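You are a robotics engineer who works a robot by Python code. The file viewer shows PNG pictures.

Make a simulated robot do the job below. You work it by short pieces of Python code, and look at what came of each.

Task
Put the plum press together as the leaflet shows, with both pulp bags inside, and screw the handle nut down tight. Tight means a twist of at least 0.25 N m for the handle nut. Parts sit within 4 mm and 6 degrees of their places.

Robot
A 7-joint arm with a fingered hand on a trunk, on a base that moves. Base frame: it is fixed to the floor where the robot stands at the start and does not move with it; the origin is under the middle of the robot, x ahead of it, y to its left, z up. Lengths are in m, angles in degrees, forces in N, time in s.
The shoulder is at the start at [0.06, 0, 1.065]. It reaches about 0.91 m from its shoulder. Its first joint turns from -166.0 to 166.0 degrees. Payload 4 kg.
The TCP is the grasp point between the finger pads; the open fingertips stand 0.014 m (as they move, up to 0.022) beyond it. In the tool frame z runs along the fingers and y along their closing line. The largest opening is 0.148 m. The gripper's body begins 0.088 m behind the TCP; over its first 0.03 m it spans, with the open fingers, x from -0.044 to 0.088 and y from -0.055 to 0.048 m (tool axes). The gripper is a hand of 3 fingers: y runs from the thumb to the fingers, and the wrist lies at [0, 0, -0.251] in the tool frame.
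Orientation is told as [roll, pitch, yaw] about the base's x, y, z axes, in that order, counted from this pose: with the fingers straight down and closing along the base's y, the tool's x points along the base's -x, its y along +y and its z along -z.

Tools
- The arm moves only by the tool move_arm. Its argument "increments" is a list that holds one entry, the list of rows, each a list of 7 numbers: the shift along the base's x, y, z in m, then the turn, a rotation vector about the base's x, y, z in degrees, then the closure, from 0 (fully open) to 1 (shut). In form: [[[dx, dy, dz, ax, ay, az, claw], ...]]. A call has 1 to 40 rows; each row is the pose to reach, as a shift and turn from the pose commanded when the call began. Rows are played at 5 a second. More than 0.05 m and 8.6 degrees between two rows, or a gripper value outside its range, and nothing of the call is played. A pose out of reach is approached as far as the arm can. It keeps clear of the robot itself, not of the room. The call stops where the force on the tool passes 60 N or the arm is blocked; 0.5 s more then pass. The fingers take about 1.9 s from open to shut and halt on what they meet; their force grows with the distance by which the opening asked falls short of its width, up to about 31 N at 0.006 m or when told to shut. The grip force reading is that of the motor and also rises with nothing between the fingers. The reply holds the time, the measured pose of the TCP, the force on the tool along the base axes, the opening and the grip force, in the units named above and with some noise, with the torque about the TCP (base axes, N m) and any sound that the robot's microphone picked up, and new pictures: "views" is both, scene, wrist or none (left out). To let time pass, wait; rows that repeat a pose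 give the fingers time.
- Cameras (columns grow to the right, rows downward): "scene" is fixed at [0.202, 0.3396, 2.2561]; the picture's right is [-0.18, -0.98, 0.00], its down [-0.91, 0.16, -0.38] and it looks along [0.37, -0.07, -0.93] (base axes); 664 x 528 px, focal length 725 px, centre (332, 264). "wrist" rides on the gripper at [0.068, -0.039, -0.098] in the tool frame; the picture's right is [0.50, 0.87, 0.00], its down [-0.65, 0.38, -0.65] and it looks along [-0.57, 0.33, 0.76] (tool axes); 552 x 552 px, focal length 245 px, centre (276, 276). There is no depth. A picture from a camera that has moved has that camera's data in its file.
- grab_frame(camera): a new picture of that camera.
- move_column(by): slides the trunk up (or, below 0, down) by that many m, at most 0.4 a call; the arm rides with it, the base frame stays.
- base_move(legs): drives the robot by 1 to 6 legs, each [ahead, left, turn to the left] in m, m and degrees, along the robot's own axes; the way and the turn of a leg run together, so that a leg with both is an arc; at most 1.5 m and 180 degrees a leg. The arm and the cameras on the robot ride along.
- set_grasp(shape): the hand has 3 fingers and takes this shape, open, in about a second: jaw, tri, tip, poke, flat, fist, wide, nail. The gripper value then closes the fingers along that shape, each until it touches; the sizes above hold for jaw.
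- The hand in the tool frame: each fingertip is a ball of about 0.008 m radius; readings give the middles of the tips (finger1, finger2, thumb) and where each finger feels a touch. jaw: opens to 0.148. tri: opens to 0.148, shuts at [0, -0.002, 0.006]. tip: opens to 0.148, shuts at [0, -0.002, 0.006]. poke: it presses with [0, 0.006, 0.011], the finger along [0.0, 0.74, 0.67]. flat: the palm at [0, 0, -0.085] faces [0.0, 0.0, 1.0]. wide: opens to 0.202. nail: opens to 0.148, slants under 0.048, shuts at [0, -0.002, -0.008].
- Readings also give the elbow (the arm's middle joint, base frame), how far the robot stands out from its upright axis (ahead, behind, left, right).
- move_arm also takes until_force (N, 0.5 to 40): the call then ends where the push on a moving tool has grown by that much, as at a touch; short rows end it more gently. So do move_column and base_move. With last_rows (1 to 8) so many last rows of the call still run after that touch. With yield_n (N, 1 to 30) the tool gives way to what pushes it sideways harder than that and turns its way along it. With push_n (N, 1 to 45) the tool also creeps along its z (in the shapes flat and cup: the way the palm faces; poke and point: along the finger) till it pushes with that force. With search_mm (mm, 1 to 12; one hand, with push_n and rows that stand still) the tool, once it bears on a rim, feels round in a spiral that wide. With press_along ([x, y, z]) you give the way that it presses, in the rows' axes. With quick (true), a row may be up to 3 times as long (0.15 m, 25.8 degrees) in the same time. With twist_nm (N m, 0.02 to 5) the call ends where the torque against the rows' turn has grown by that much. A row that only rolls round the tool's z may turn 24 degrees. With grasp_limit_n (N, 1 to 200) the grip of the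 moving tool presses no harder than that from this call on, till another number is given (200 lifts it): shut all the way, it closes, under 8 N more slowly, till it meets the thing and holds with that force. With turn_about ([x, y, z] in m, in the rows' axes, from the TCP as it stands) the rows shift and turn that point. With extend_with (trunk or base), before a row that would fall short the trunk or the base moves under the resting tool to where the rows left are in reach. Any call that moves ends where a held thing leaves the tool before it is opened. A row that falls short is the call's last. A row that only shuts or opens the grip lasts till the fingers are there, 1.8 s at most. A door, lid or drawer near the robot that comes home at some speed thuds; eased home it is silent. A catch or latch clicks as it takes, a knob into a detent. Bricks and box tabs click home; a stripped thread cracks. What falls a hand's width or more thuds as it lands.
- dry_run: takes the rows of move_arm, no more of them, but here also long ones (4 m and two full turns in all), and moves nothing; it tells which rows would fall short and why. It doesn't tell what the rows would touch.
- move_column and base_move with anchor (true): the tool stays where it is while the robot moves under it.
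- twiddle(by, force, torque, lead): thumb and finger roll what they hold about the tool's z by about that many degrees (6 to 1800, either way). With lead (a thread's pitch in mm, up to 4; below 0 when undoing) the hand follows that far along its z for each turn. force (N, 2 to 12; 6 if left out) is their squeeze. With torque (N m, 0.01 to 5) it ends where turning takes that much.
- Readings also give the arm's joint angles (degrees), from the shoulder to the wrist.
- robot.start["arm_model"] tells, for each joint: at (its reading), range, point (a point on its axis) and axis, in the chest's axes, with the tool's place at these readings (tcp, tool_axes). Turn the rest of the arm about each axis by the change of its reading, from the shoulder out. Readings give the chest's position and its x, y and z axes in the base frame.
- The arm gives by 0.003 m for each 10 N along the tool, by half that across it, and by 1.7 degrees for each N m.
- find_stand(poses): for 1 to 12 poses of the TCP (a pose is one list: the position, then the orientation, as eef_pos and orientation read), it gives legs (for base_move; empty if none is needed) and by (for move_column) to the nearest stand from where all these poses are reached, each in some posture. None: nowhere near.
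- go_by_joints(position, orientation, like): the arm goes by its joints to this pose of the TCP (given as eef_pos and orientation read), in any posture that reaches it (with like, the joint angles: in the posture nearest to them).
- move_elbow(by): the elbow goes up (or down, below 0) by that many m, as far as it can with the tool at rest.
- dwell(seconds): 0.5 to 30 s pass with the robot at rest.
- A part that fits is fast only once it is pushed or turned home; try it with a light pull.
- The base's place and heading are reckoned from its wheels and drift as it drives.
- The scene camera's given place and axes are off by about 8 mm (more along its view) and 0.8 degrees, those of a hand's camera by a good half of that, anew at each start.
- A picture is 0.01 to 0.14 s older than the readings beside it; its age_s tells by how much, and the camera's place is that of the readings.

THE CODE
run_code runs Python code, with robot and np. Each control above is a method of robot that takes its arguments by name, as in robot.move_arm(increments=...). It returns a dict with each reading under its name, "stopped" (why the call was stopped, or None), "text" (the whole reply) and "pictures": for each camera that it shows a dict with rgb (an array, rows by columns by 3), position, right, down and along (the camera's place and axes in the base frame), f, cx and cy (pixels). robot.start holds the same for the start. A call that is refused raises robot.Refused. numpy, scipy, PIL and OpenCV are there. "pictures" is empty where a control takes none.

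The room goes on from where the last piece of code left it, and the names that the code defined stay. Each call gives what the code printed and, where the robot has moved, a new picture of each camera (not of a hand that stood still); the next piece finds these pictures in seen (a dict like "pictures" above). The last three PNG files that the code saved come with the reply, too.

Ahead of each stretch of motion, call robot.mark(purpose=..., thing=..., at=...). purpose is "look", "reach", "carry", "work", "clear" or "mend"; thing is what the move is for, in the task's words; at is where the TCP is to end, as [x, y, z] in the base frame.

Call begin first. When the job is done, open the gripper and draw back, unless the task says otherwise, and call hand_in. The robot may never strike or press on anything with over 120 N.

Request:
begin()

```text
The code runs in /workdir/runs/start0.
clock: 0.0
eef_pos: [0.3946, -0.0237, 1.2319]
orientation: [-0.1, 0.0, 0.1]
wrist_force: [0.8, 0.8, 0.7]
torque: [0.01, 0.01, 0.0]
opening: 0.1478
grip_force: 0.1
shape: jaw
fingertips: [[0.0706, 0.0406, 0.0057], [-0.0715, 0.0418, 0.0057], [0.0008, -0.082, 0.0054]]
joint angles: [-0.7, -2.7, -4.6, 85.0, -0.2, 97.7, -94.0]
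elbow: [0.0795, -0.0032, 1.4027]
trunk travel left (down, up): [-0.5, 0.09]
robot x, y, heading: [0.0018, -0.0019, 0.1]
stands out: [0.478, 0.285, 0.334, 0.261]
chest position: [0.0004, 0.0004, 1.0652]
chest axes: [[1.0, 0.0, 0.0], [0.0, 1.0, -0.0001], [0.0, 0.0001, 1.0]]
at 0 s; pictures: scene, wrist
```

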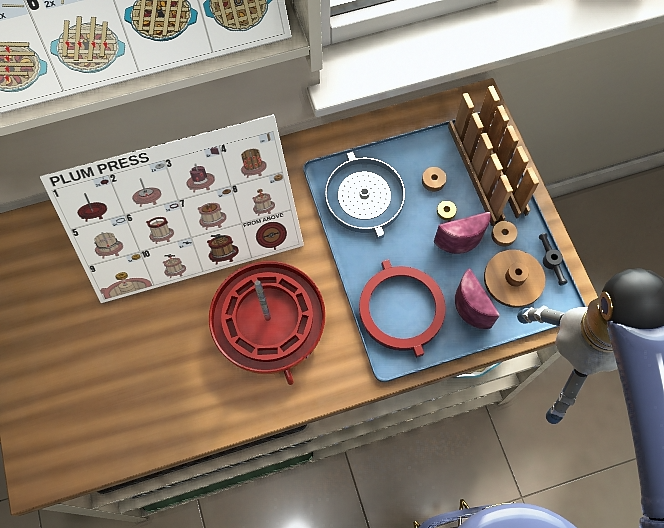

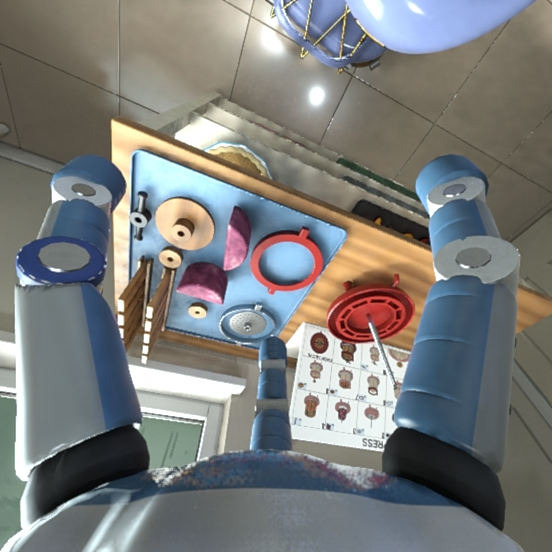

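```python
from PIL import Image
import cv2, os
print(robot.start.keys())
P=robot.start['pictures']
for k,v in P.items():
    print(k,{a:(b if a!='rgb' else b.shape) for a,b in v.items()})
print(robot.start['arm_model'])
def crop(img,x0,y0,x1,y1,s,name):
    im=Image.fromarray(np.asarray(img,dtype=np.uint8)).crop((x0,y0,x1,y1)).resize((int((x1-x0)*s),int((y1-y0)*s)),Image.LANCZOS)
    im.save(name)
crop(P['scene']['rgb'],30,105,315,310,5,'a.png')
crop(P['scene']['rgb'],295,70,600,390,4,'b.png')
crop(P['wrist']['rgb'],100,110,440,460,4,'c.png')
```

```text
dict_keys(['stopped', 'text', 'clock', 'eef_pos', 'orientation', 'wrist_force', 'torque', 'opening', 'grip_force', 'shape', 'fingertips', 'joint angles', 'elbow', 'trunk travel left (down, up)', 'robot x, y, heading', 'stands out', 'chest position', 'chest axes', 'pictures', 'arm_model'])
scene {'position': array([0.202 , 0.3396, 2.2561]), 'right': array([-0.1758, -0.9844,  0.    ]), 'down': array([-0.9123,  0.1629, -0.3758]), 'along': array([ 0.37  , -0.0661, -0.9267]), 'f': 725.3, 'cx': 332.0, 'cy': 264.0, 'age_s': 0.026, 'rgb': (528, 664, 3)}
wrist {'position': array([ 0.3274, -0.0638,  1.33  ]), 'right': array([-5.005e-01,  8.657e-01, -3.000e-04]), 'down': array([0.6541, 0.3783, 0.6549]), 'along': array([ 0.5671,  0.3277, -0.7557]), 'f': 245.0, 'cx': 276.0, 'cy': 276.0, 'age_s': 0.025, 'rgb': (552, 552, 3)}
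{'at': [-0.68, -2.75, -4.59, 85.02, -0.23, 97.71, -93.97], 'range': [[-164.0, 164.0], [-84.0, 118.0], [-147.0, 147.0], [2.0, 147.0], [-164.0, 164.0], [-115.0, 115.0], [-172.0, 172.0]], 'point': [[0.06, -0.0001, -0.1617], [0.06, -0.0001, 0.0002], [0.0551, -0.0001, 0.1011], [0.0802, -0.0028, 0.3382], [0.1776, -0.0096, 0.3882], [0.395, -0.0246, 0.4178], [0.3951, -0.0246, 0.3478]], 'axis': [[0.0, 0.0001, -1.0], [-0.0119, 0.9999, 0.0001], [-0.048, -0.0006, 0.9988], [0.0681, 0.9977, 0.0039], [0.9886, -0.068, 0.1344], [0.0686, 0.9976, -0.0001], [0.0002, -0.0001, -1.0]], 'slides': [False, False, False, False, False, False, False], 'tcp': [0.3951, -0.0246, 0.1671], 'tool_axes': [[-1.0, -0.0006, -0.0002], [-0.0006, 1.0, -0.0001], [0.0002, -0.0001, -1.0]]}
at 0 s; pictures: a.png, b.png, c.png
```

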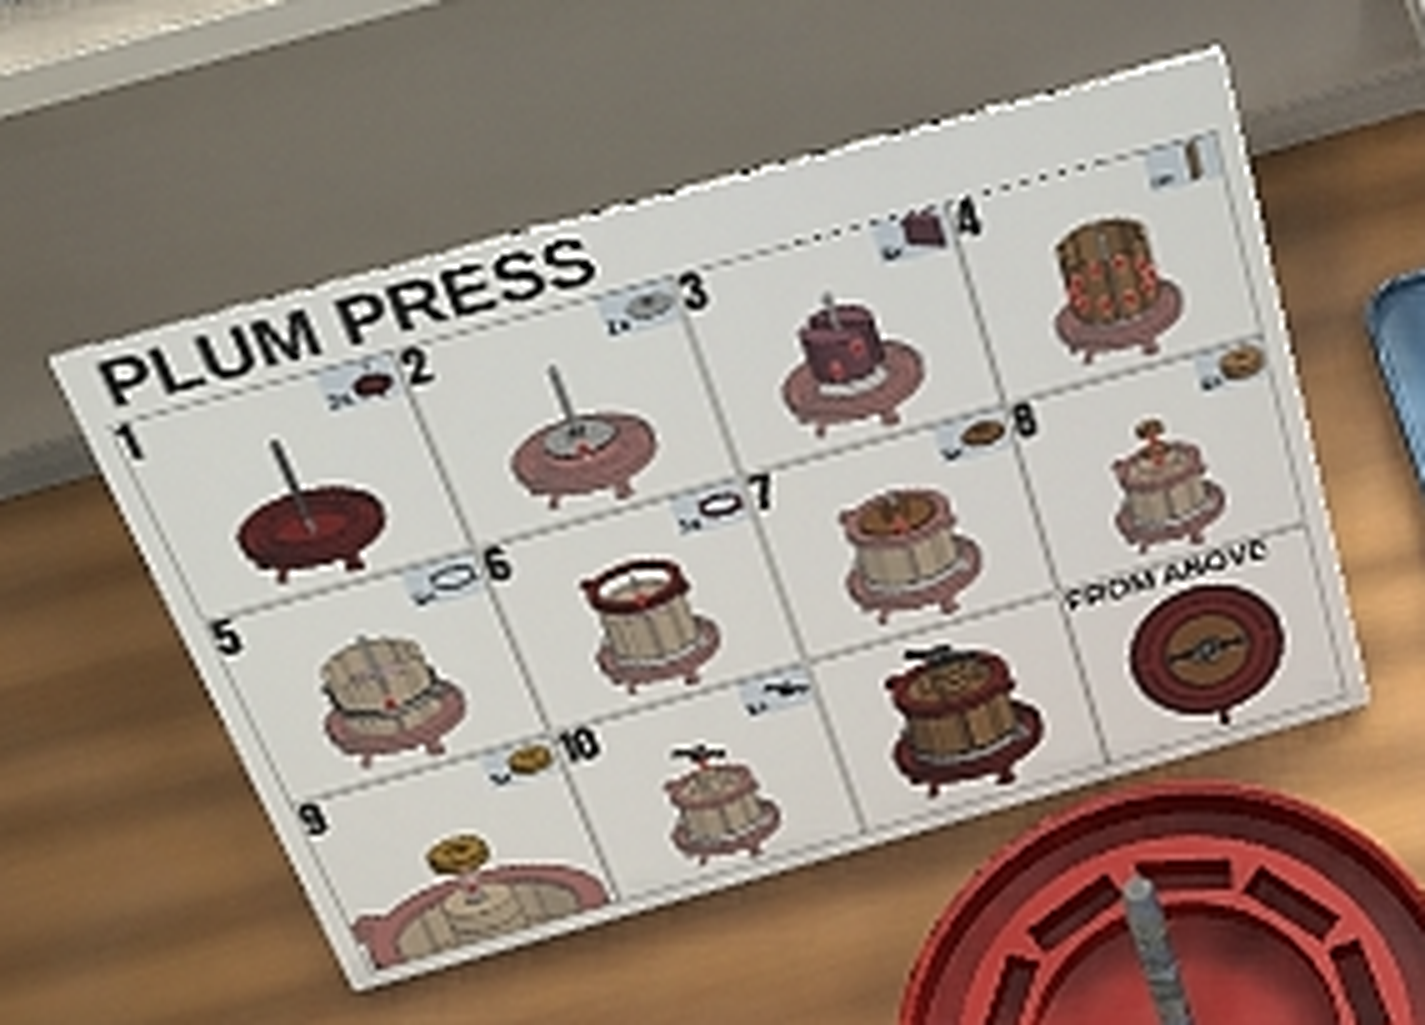

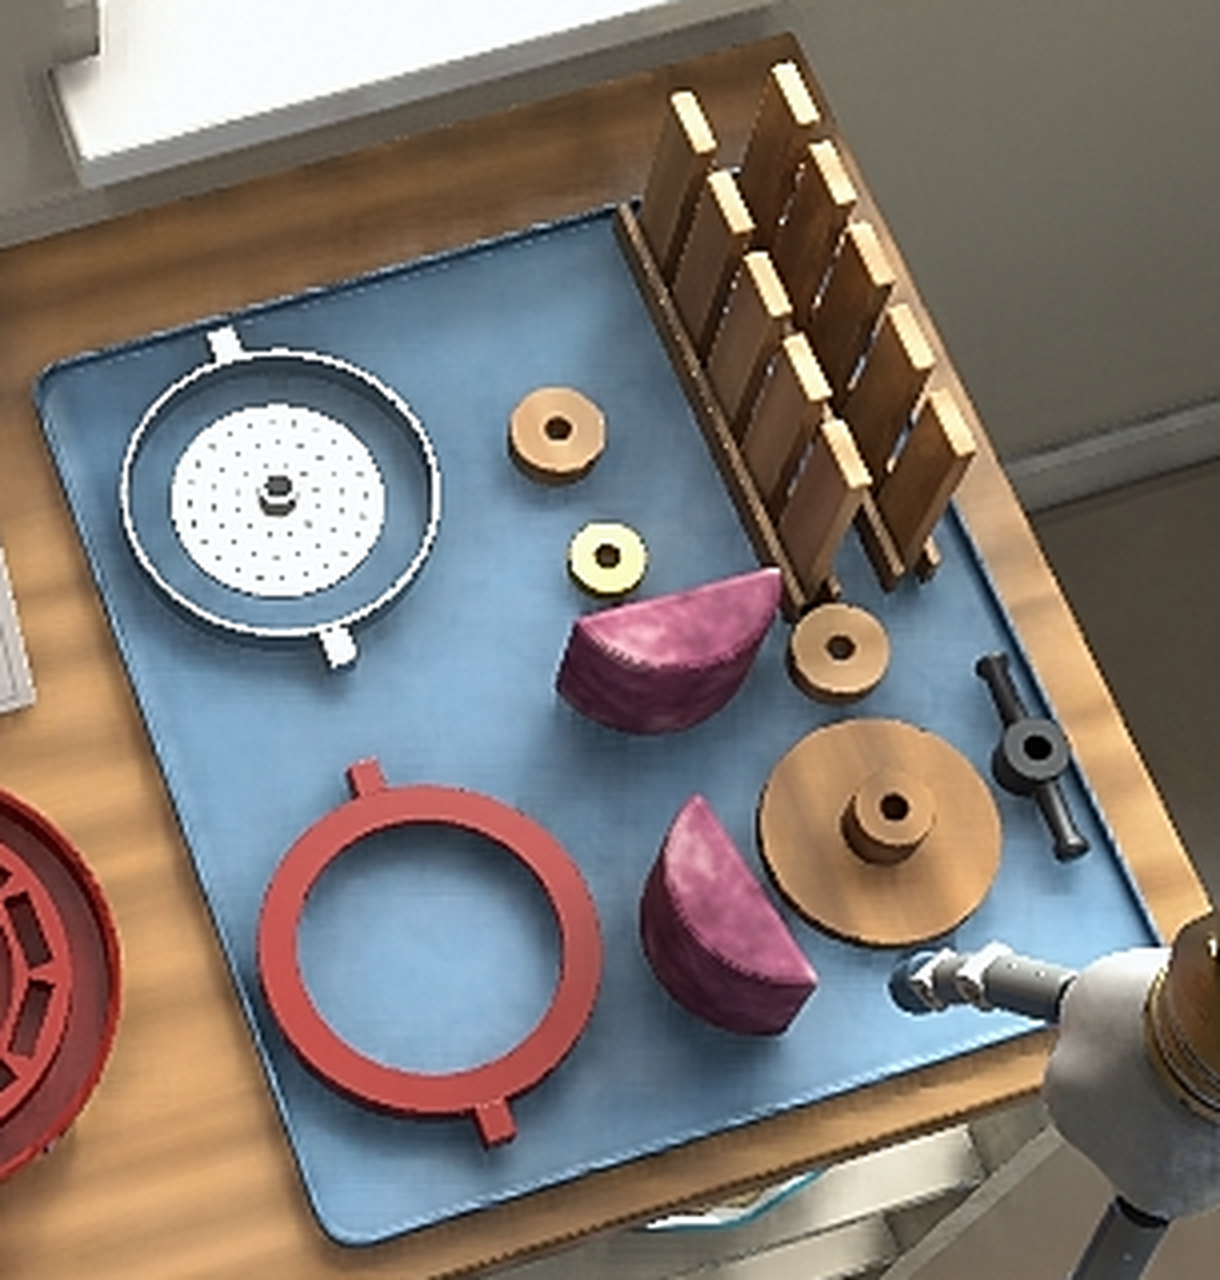

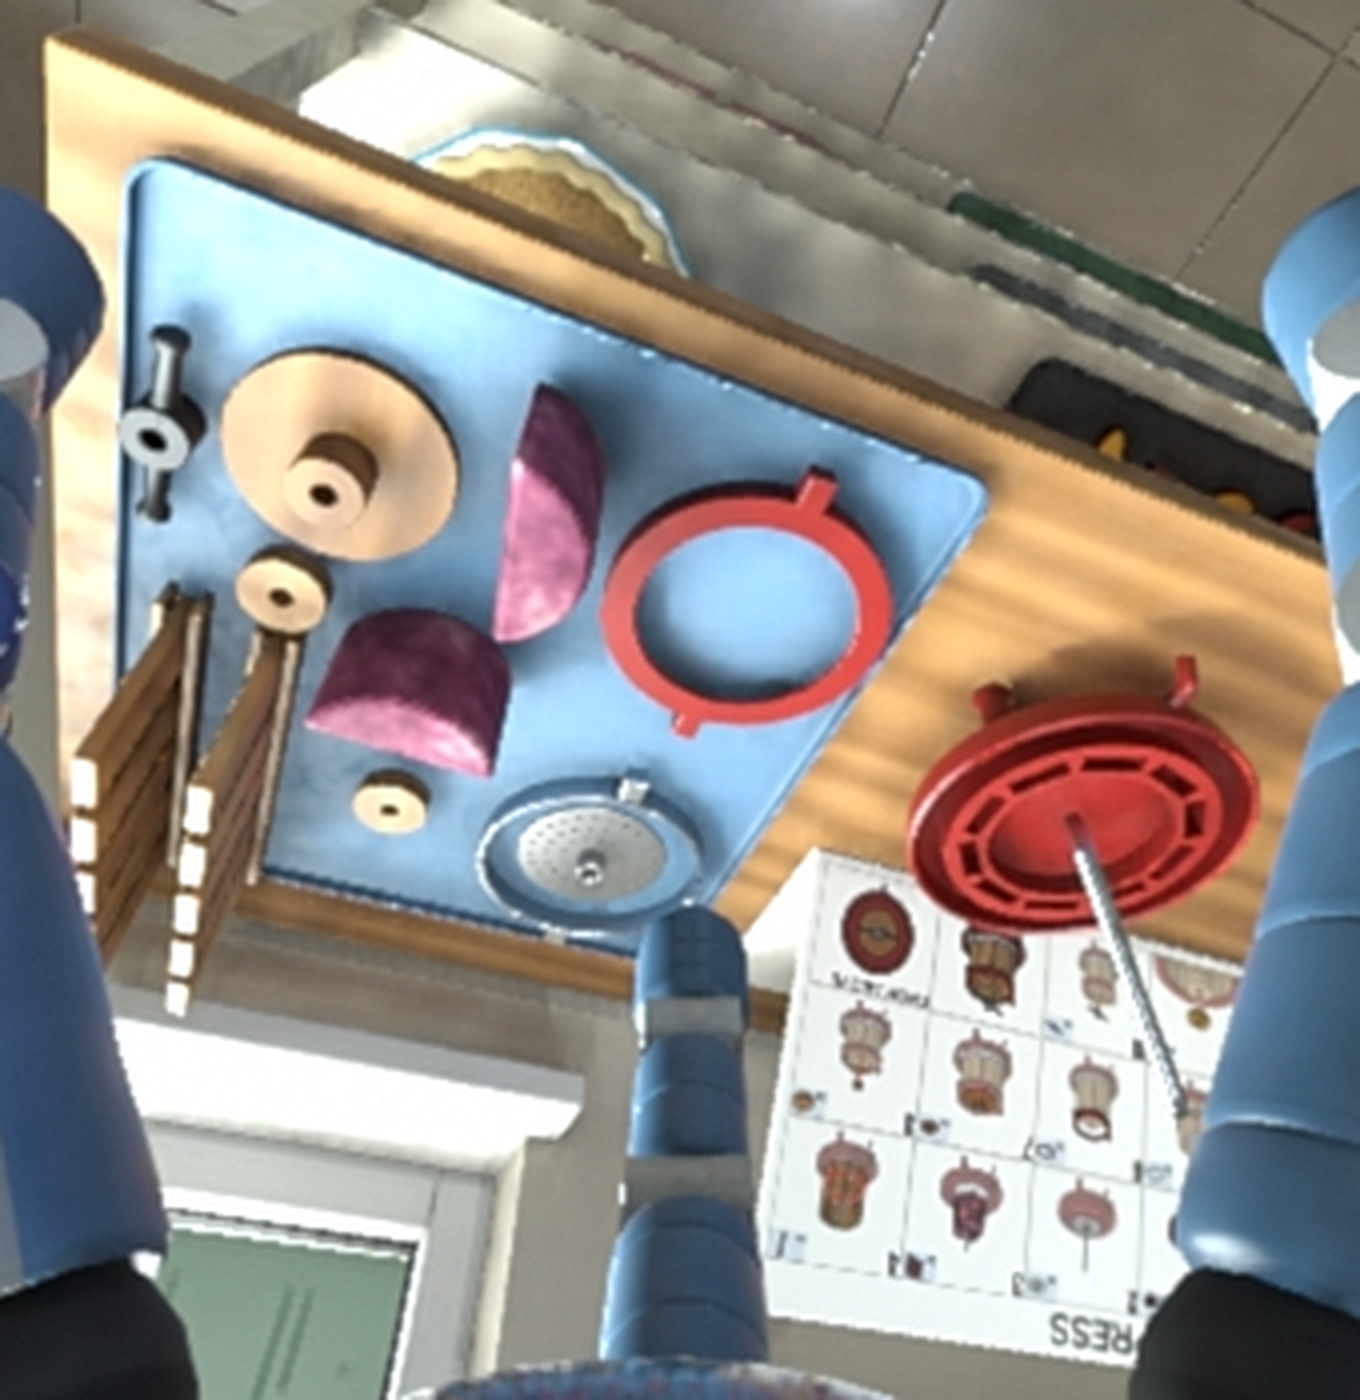

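```python
import time
def avg(cam,n=8):
    acc=[];
    for i in range(n):
        r=robot.grab_frame(camera=cam)
        p=r['pictures'][cam]
        acc.append(p['rgb'].astype(float))
    q=dict(p); q['rgb']=np.mean(acc,0); q['all']=acc
    return q
t=time.time()
S0=avg('scene',12); W0=avg('wrist',8)
print(time.time()-t, np.std(S0['all'],axis=0).mean(), np.std(W0['all'],axis=0).mean())
print(robot.grab_frame(camera='scene')['text'])
src=np.float32([[40,176],[274,114],[303,246],[101,303]])
dst=np.float32([[0,0],[1600,0],[1600,1130],[0,1130]])
H=cv2.getPerspectiveTransform(src,dst)
im=cv2.warpPerspective(S0['rgb'].astype(np.float32),H,(1600,1130),flags=cv2.INTER_LANCZOS4)
Image.fromarray(np.clip(im,0,255).astype(np.uint8)).save('a.png')
crop(S0['rgb'],200,250,340,395,8,'b.png')
```

```text
14.6232271194458 0.7124567491235664 4.670042927243064
taken
at 0 s; pictures: a.png, b.png
```

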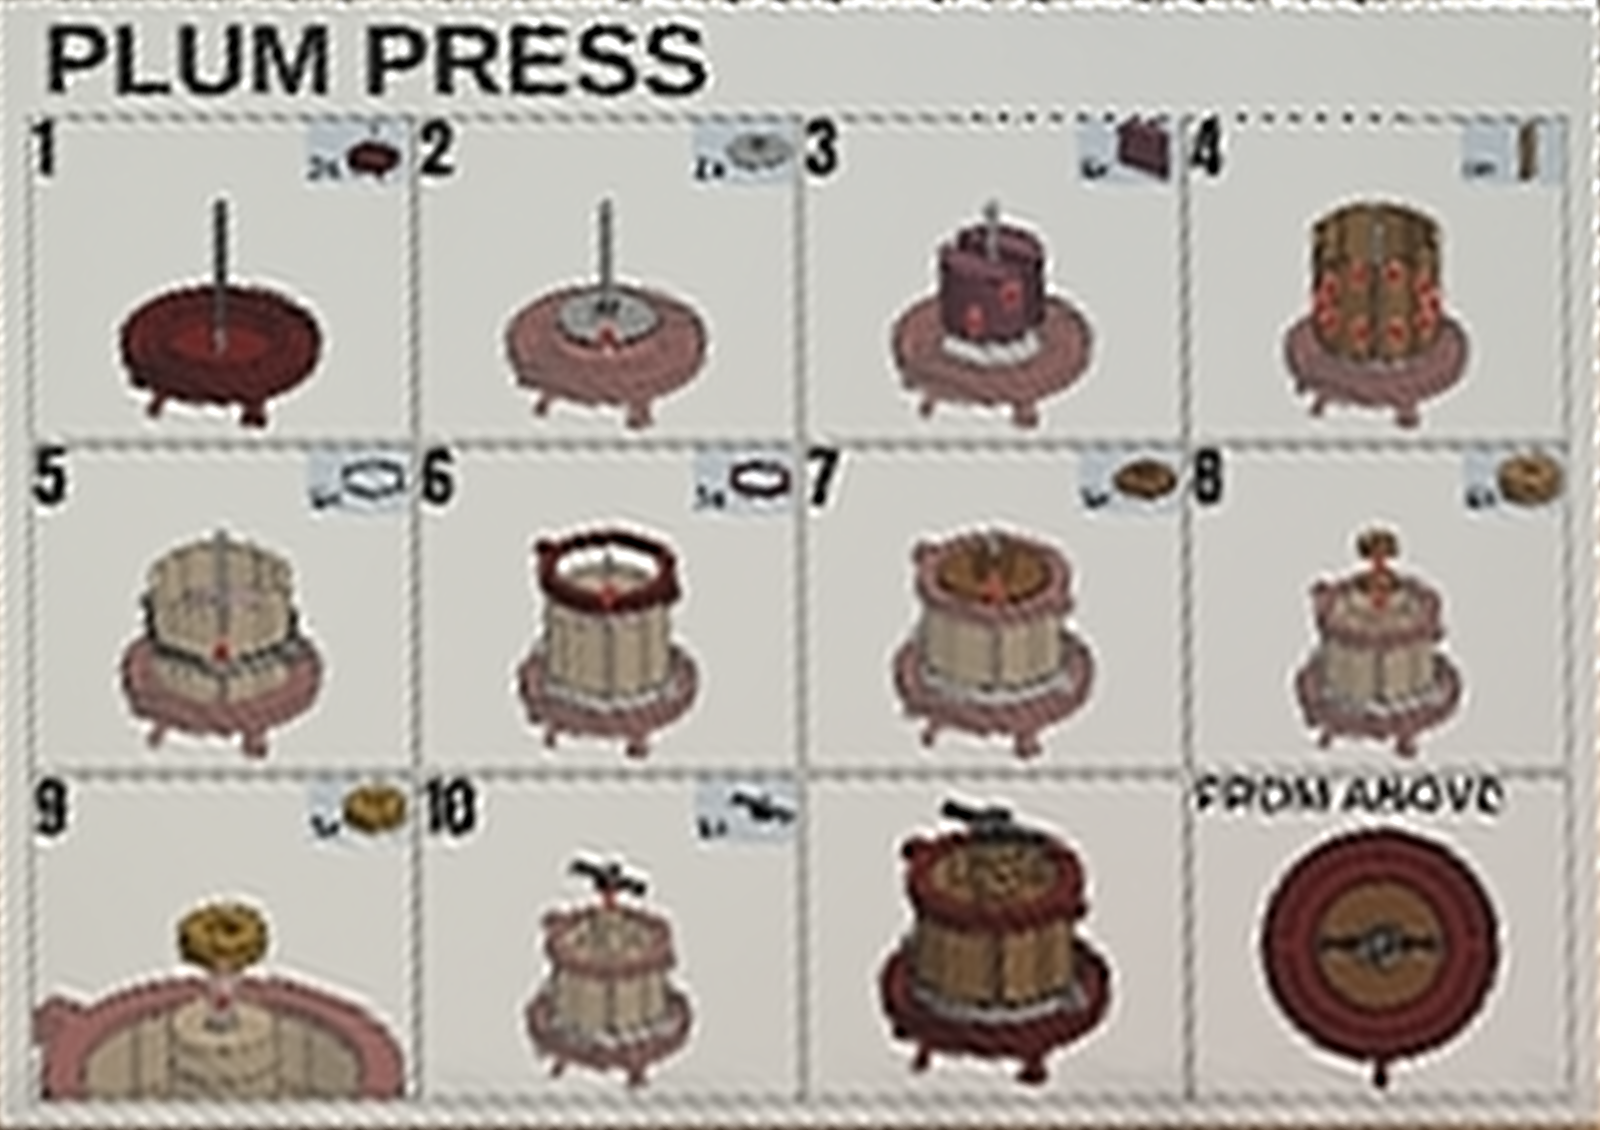

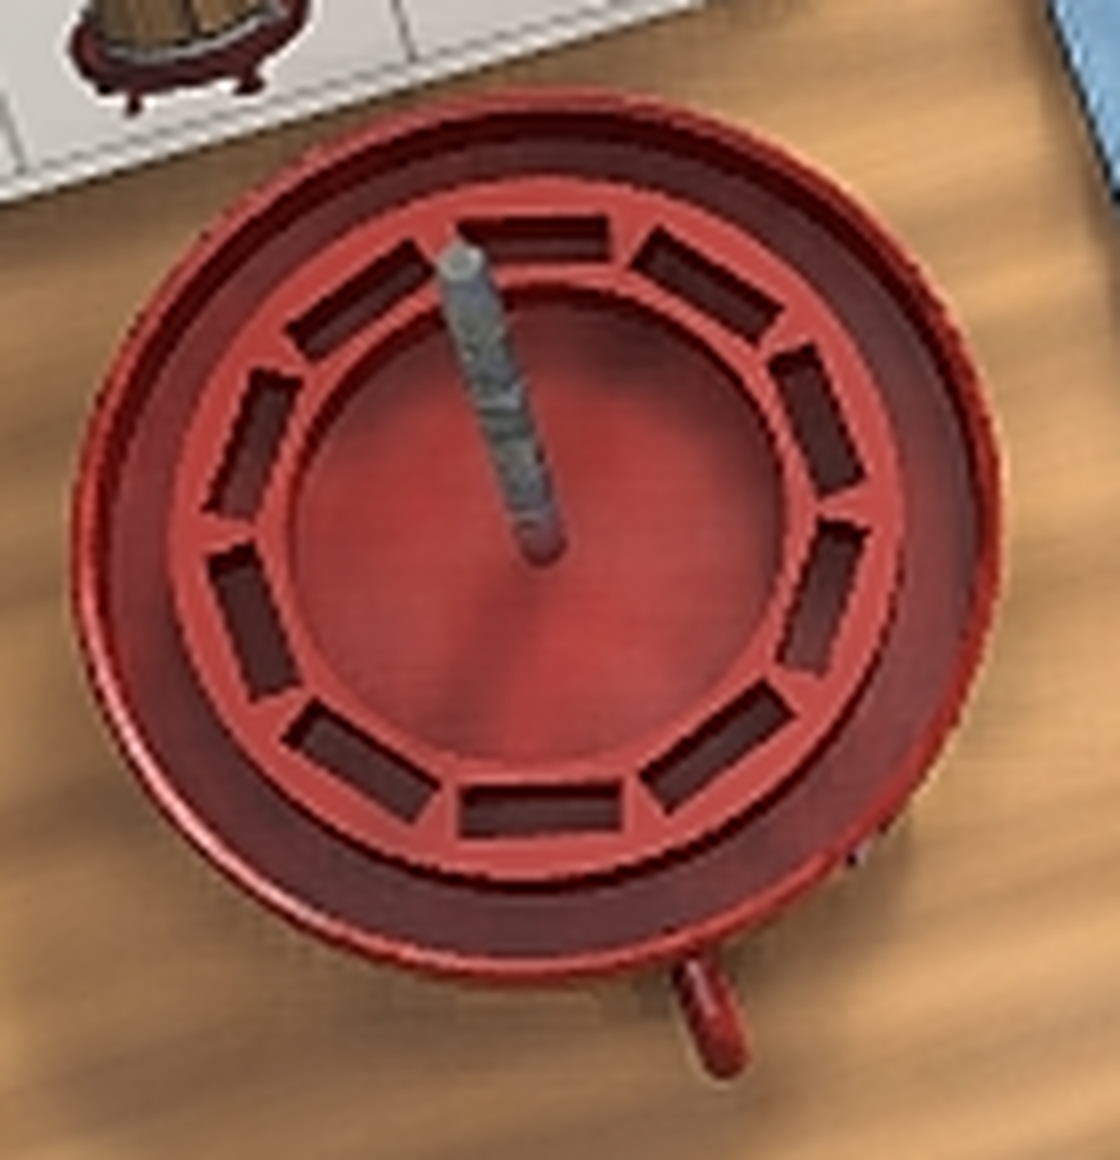

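```python
from PIL import ImageDraw
def gcrop(img,x0,y0,x1,y1,s,name,step=10,pts=None,gain=1.0):
    a=np.clip(np.asarray(img,dtype=np.float32)*gain,0,255)
    # pixel centres at integer coords
    W=int((x1-x0)*s);Hh=int((y1-y0)*s)
    M=np.float32([[1/s,0,x0],[0,1/s,y0]])
    o=cv2.warpAffine(a,M,(W,Hh),flags=cv2.INTER_CUBIC|cv2.WARP_INVERSE_MAP)
    im=Image.fromarray(np.clip(o,0,255).astype(np.uint8)); d=ImageDraw.Draw(im)
    if step:
        for x in range(int(np.ceil(x0/step)*step),int(x1),step):
            d.line([((x-x0)*s,0),((x-x0)*s,8)],fill=(255,255,0)); d.text(((x-x0)*s+2,8),str(x),fill=(255,255,0))
        for y in range(int(np.ceil(y0/step)*step),int(y1),step):
            d.line([(0,(y-y0)*s),(8,(y-y0)*s)],fill=(255,255,0)); d.text((10,(y-y0)*s-5),str(y),fill=(255,255,0))
    if pts is not None:
        for p in pts:
            x=(p[0]-x0)*s;y=(p[1]-y0)*s
            d.ellipse([x-1.5,y-1.5,x+1.5,y+1.5],fill=(0,255,0))
    im.save(name)
gcrop(S0['rgb'],430,70,590,230,8,'a.png')
gcrop(S0['rgb'],420,180,590,345,8,'b.png')
gcrop(W0['rgb'],105,170,285,370,7,'c.png')
```

```text
at 0 s; pictures: a.png, b.png, c.png
```

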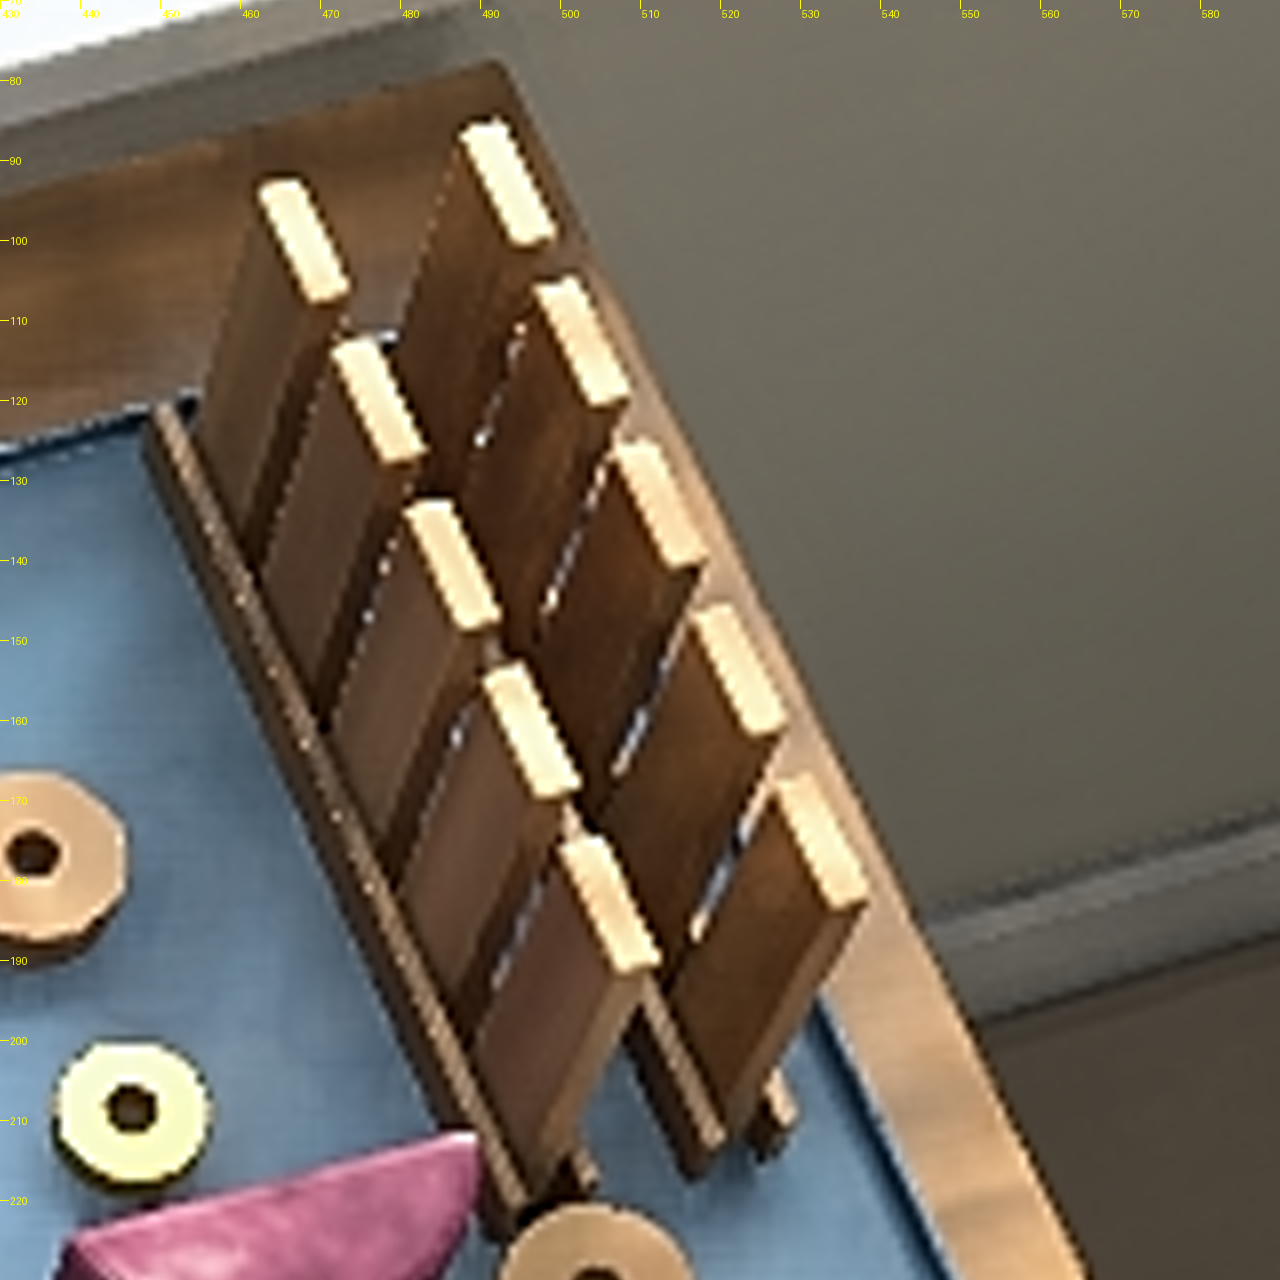

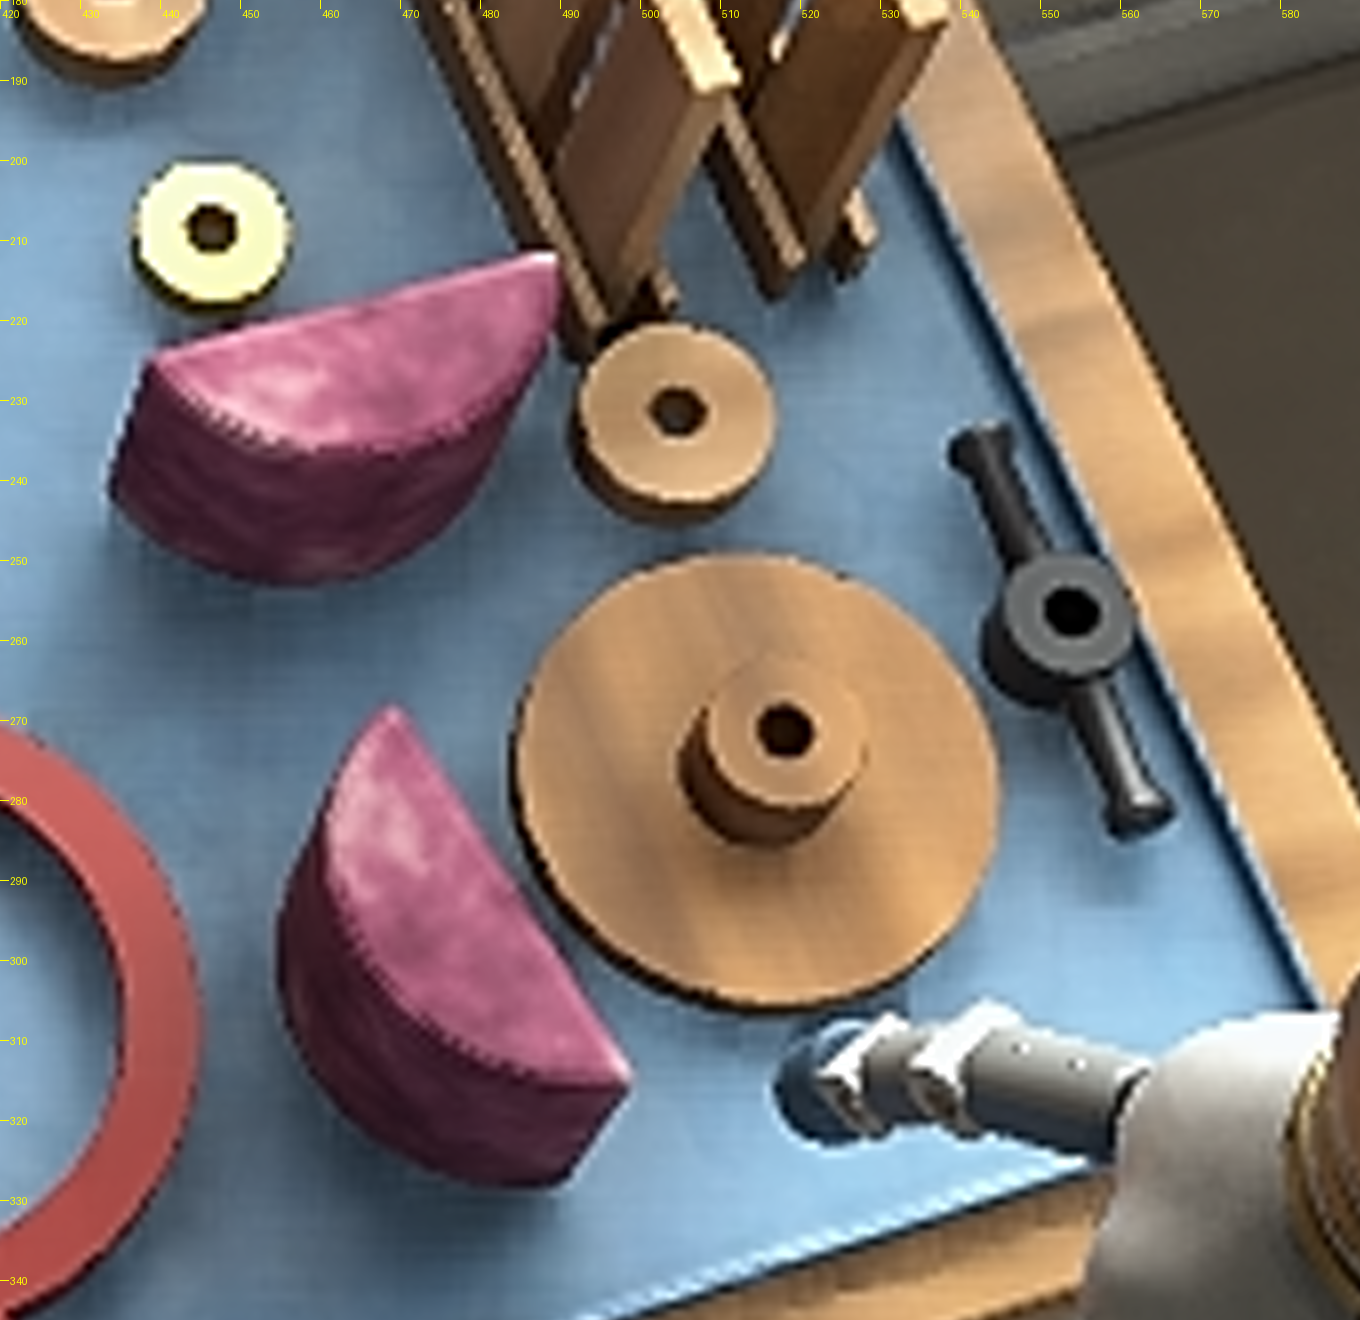

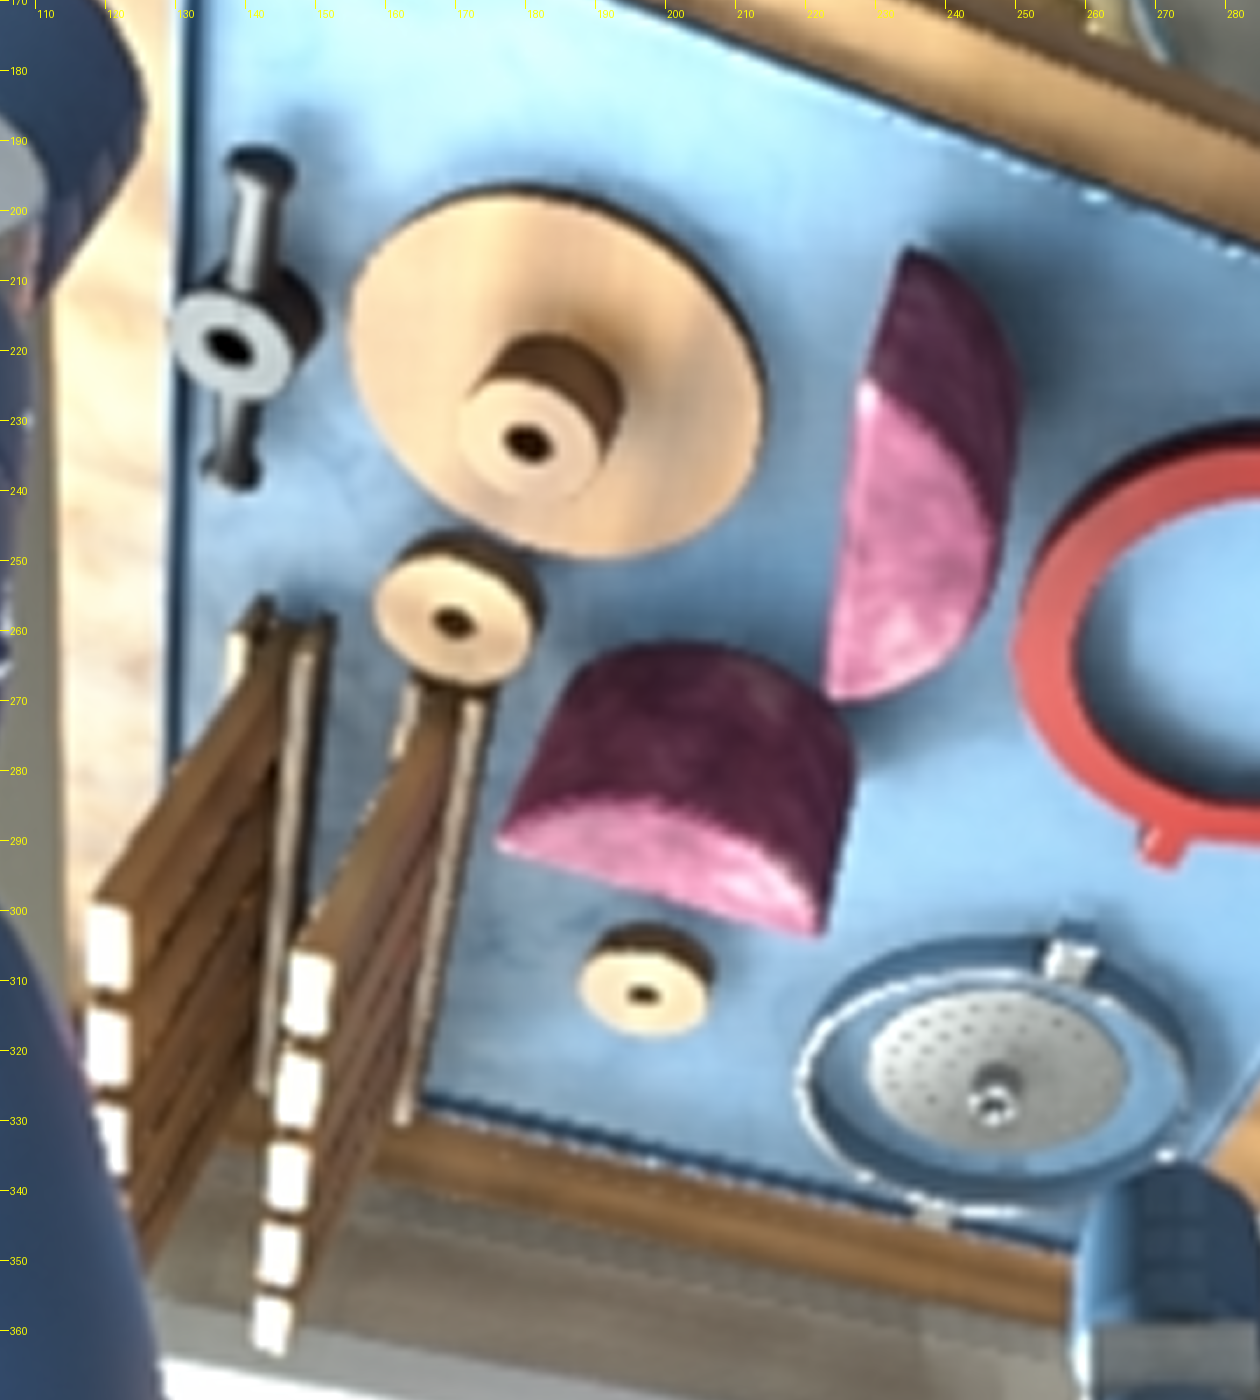

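```python
gcrop(S0['rgb'],315,140,465,250,9,'a.png')
gcrop(S0['rgb'],345,250,465,370,9,'b.png')
gcrop(W0['rgb'],210,215,430,400,6,'c.png')
```

```text
at 0 s; pictures: a.png, b.png, c.png
```

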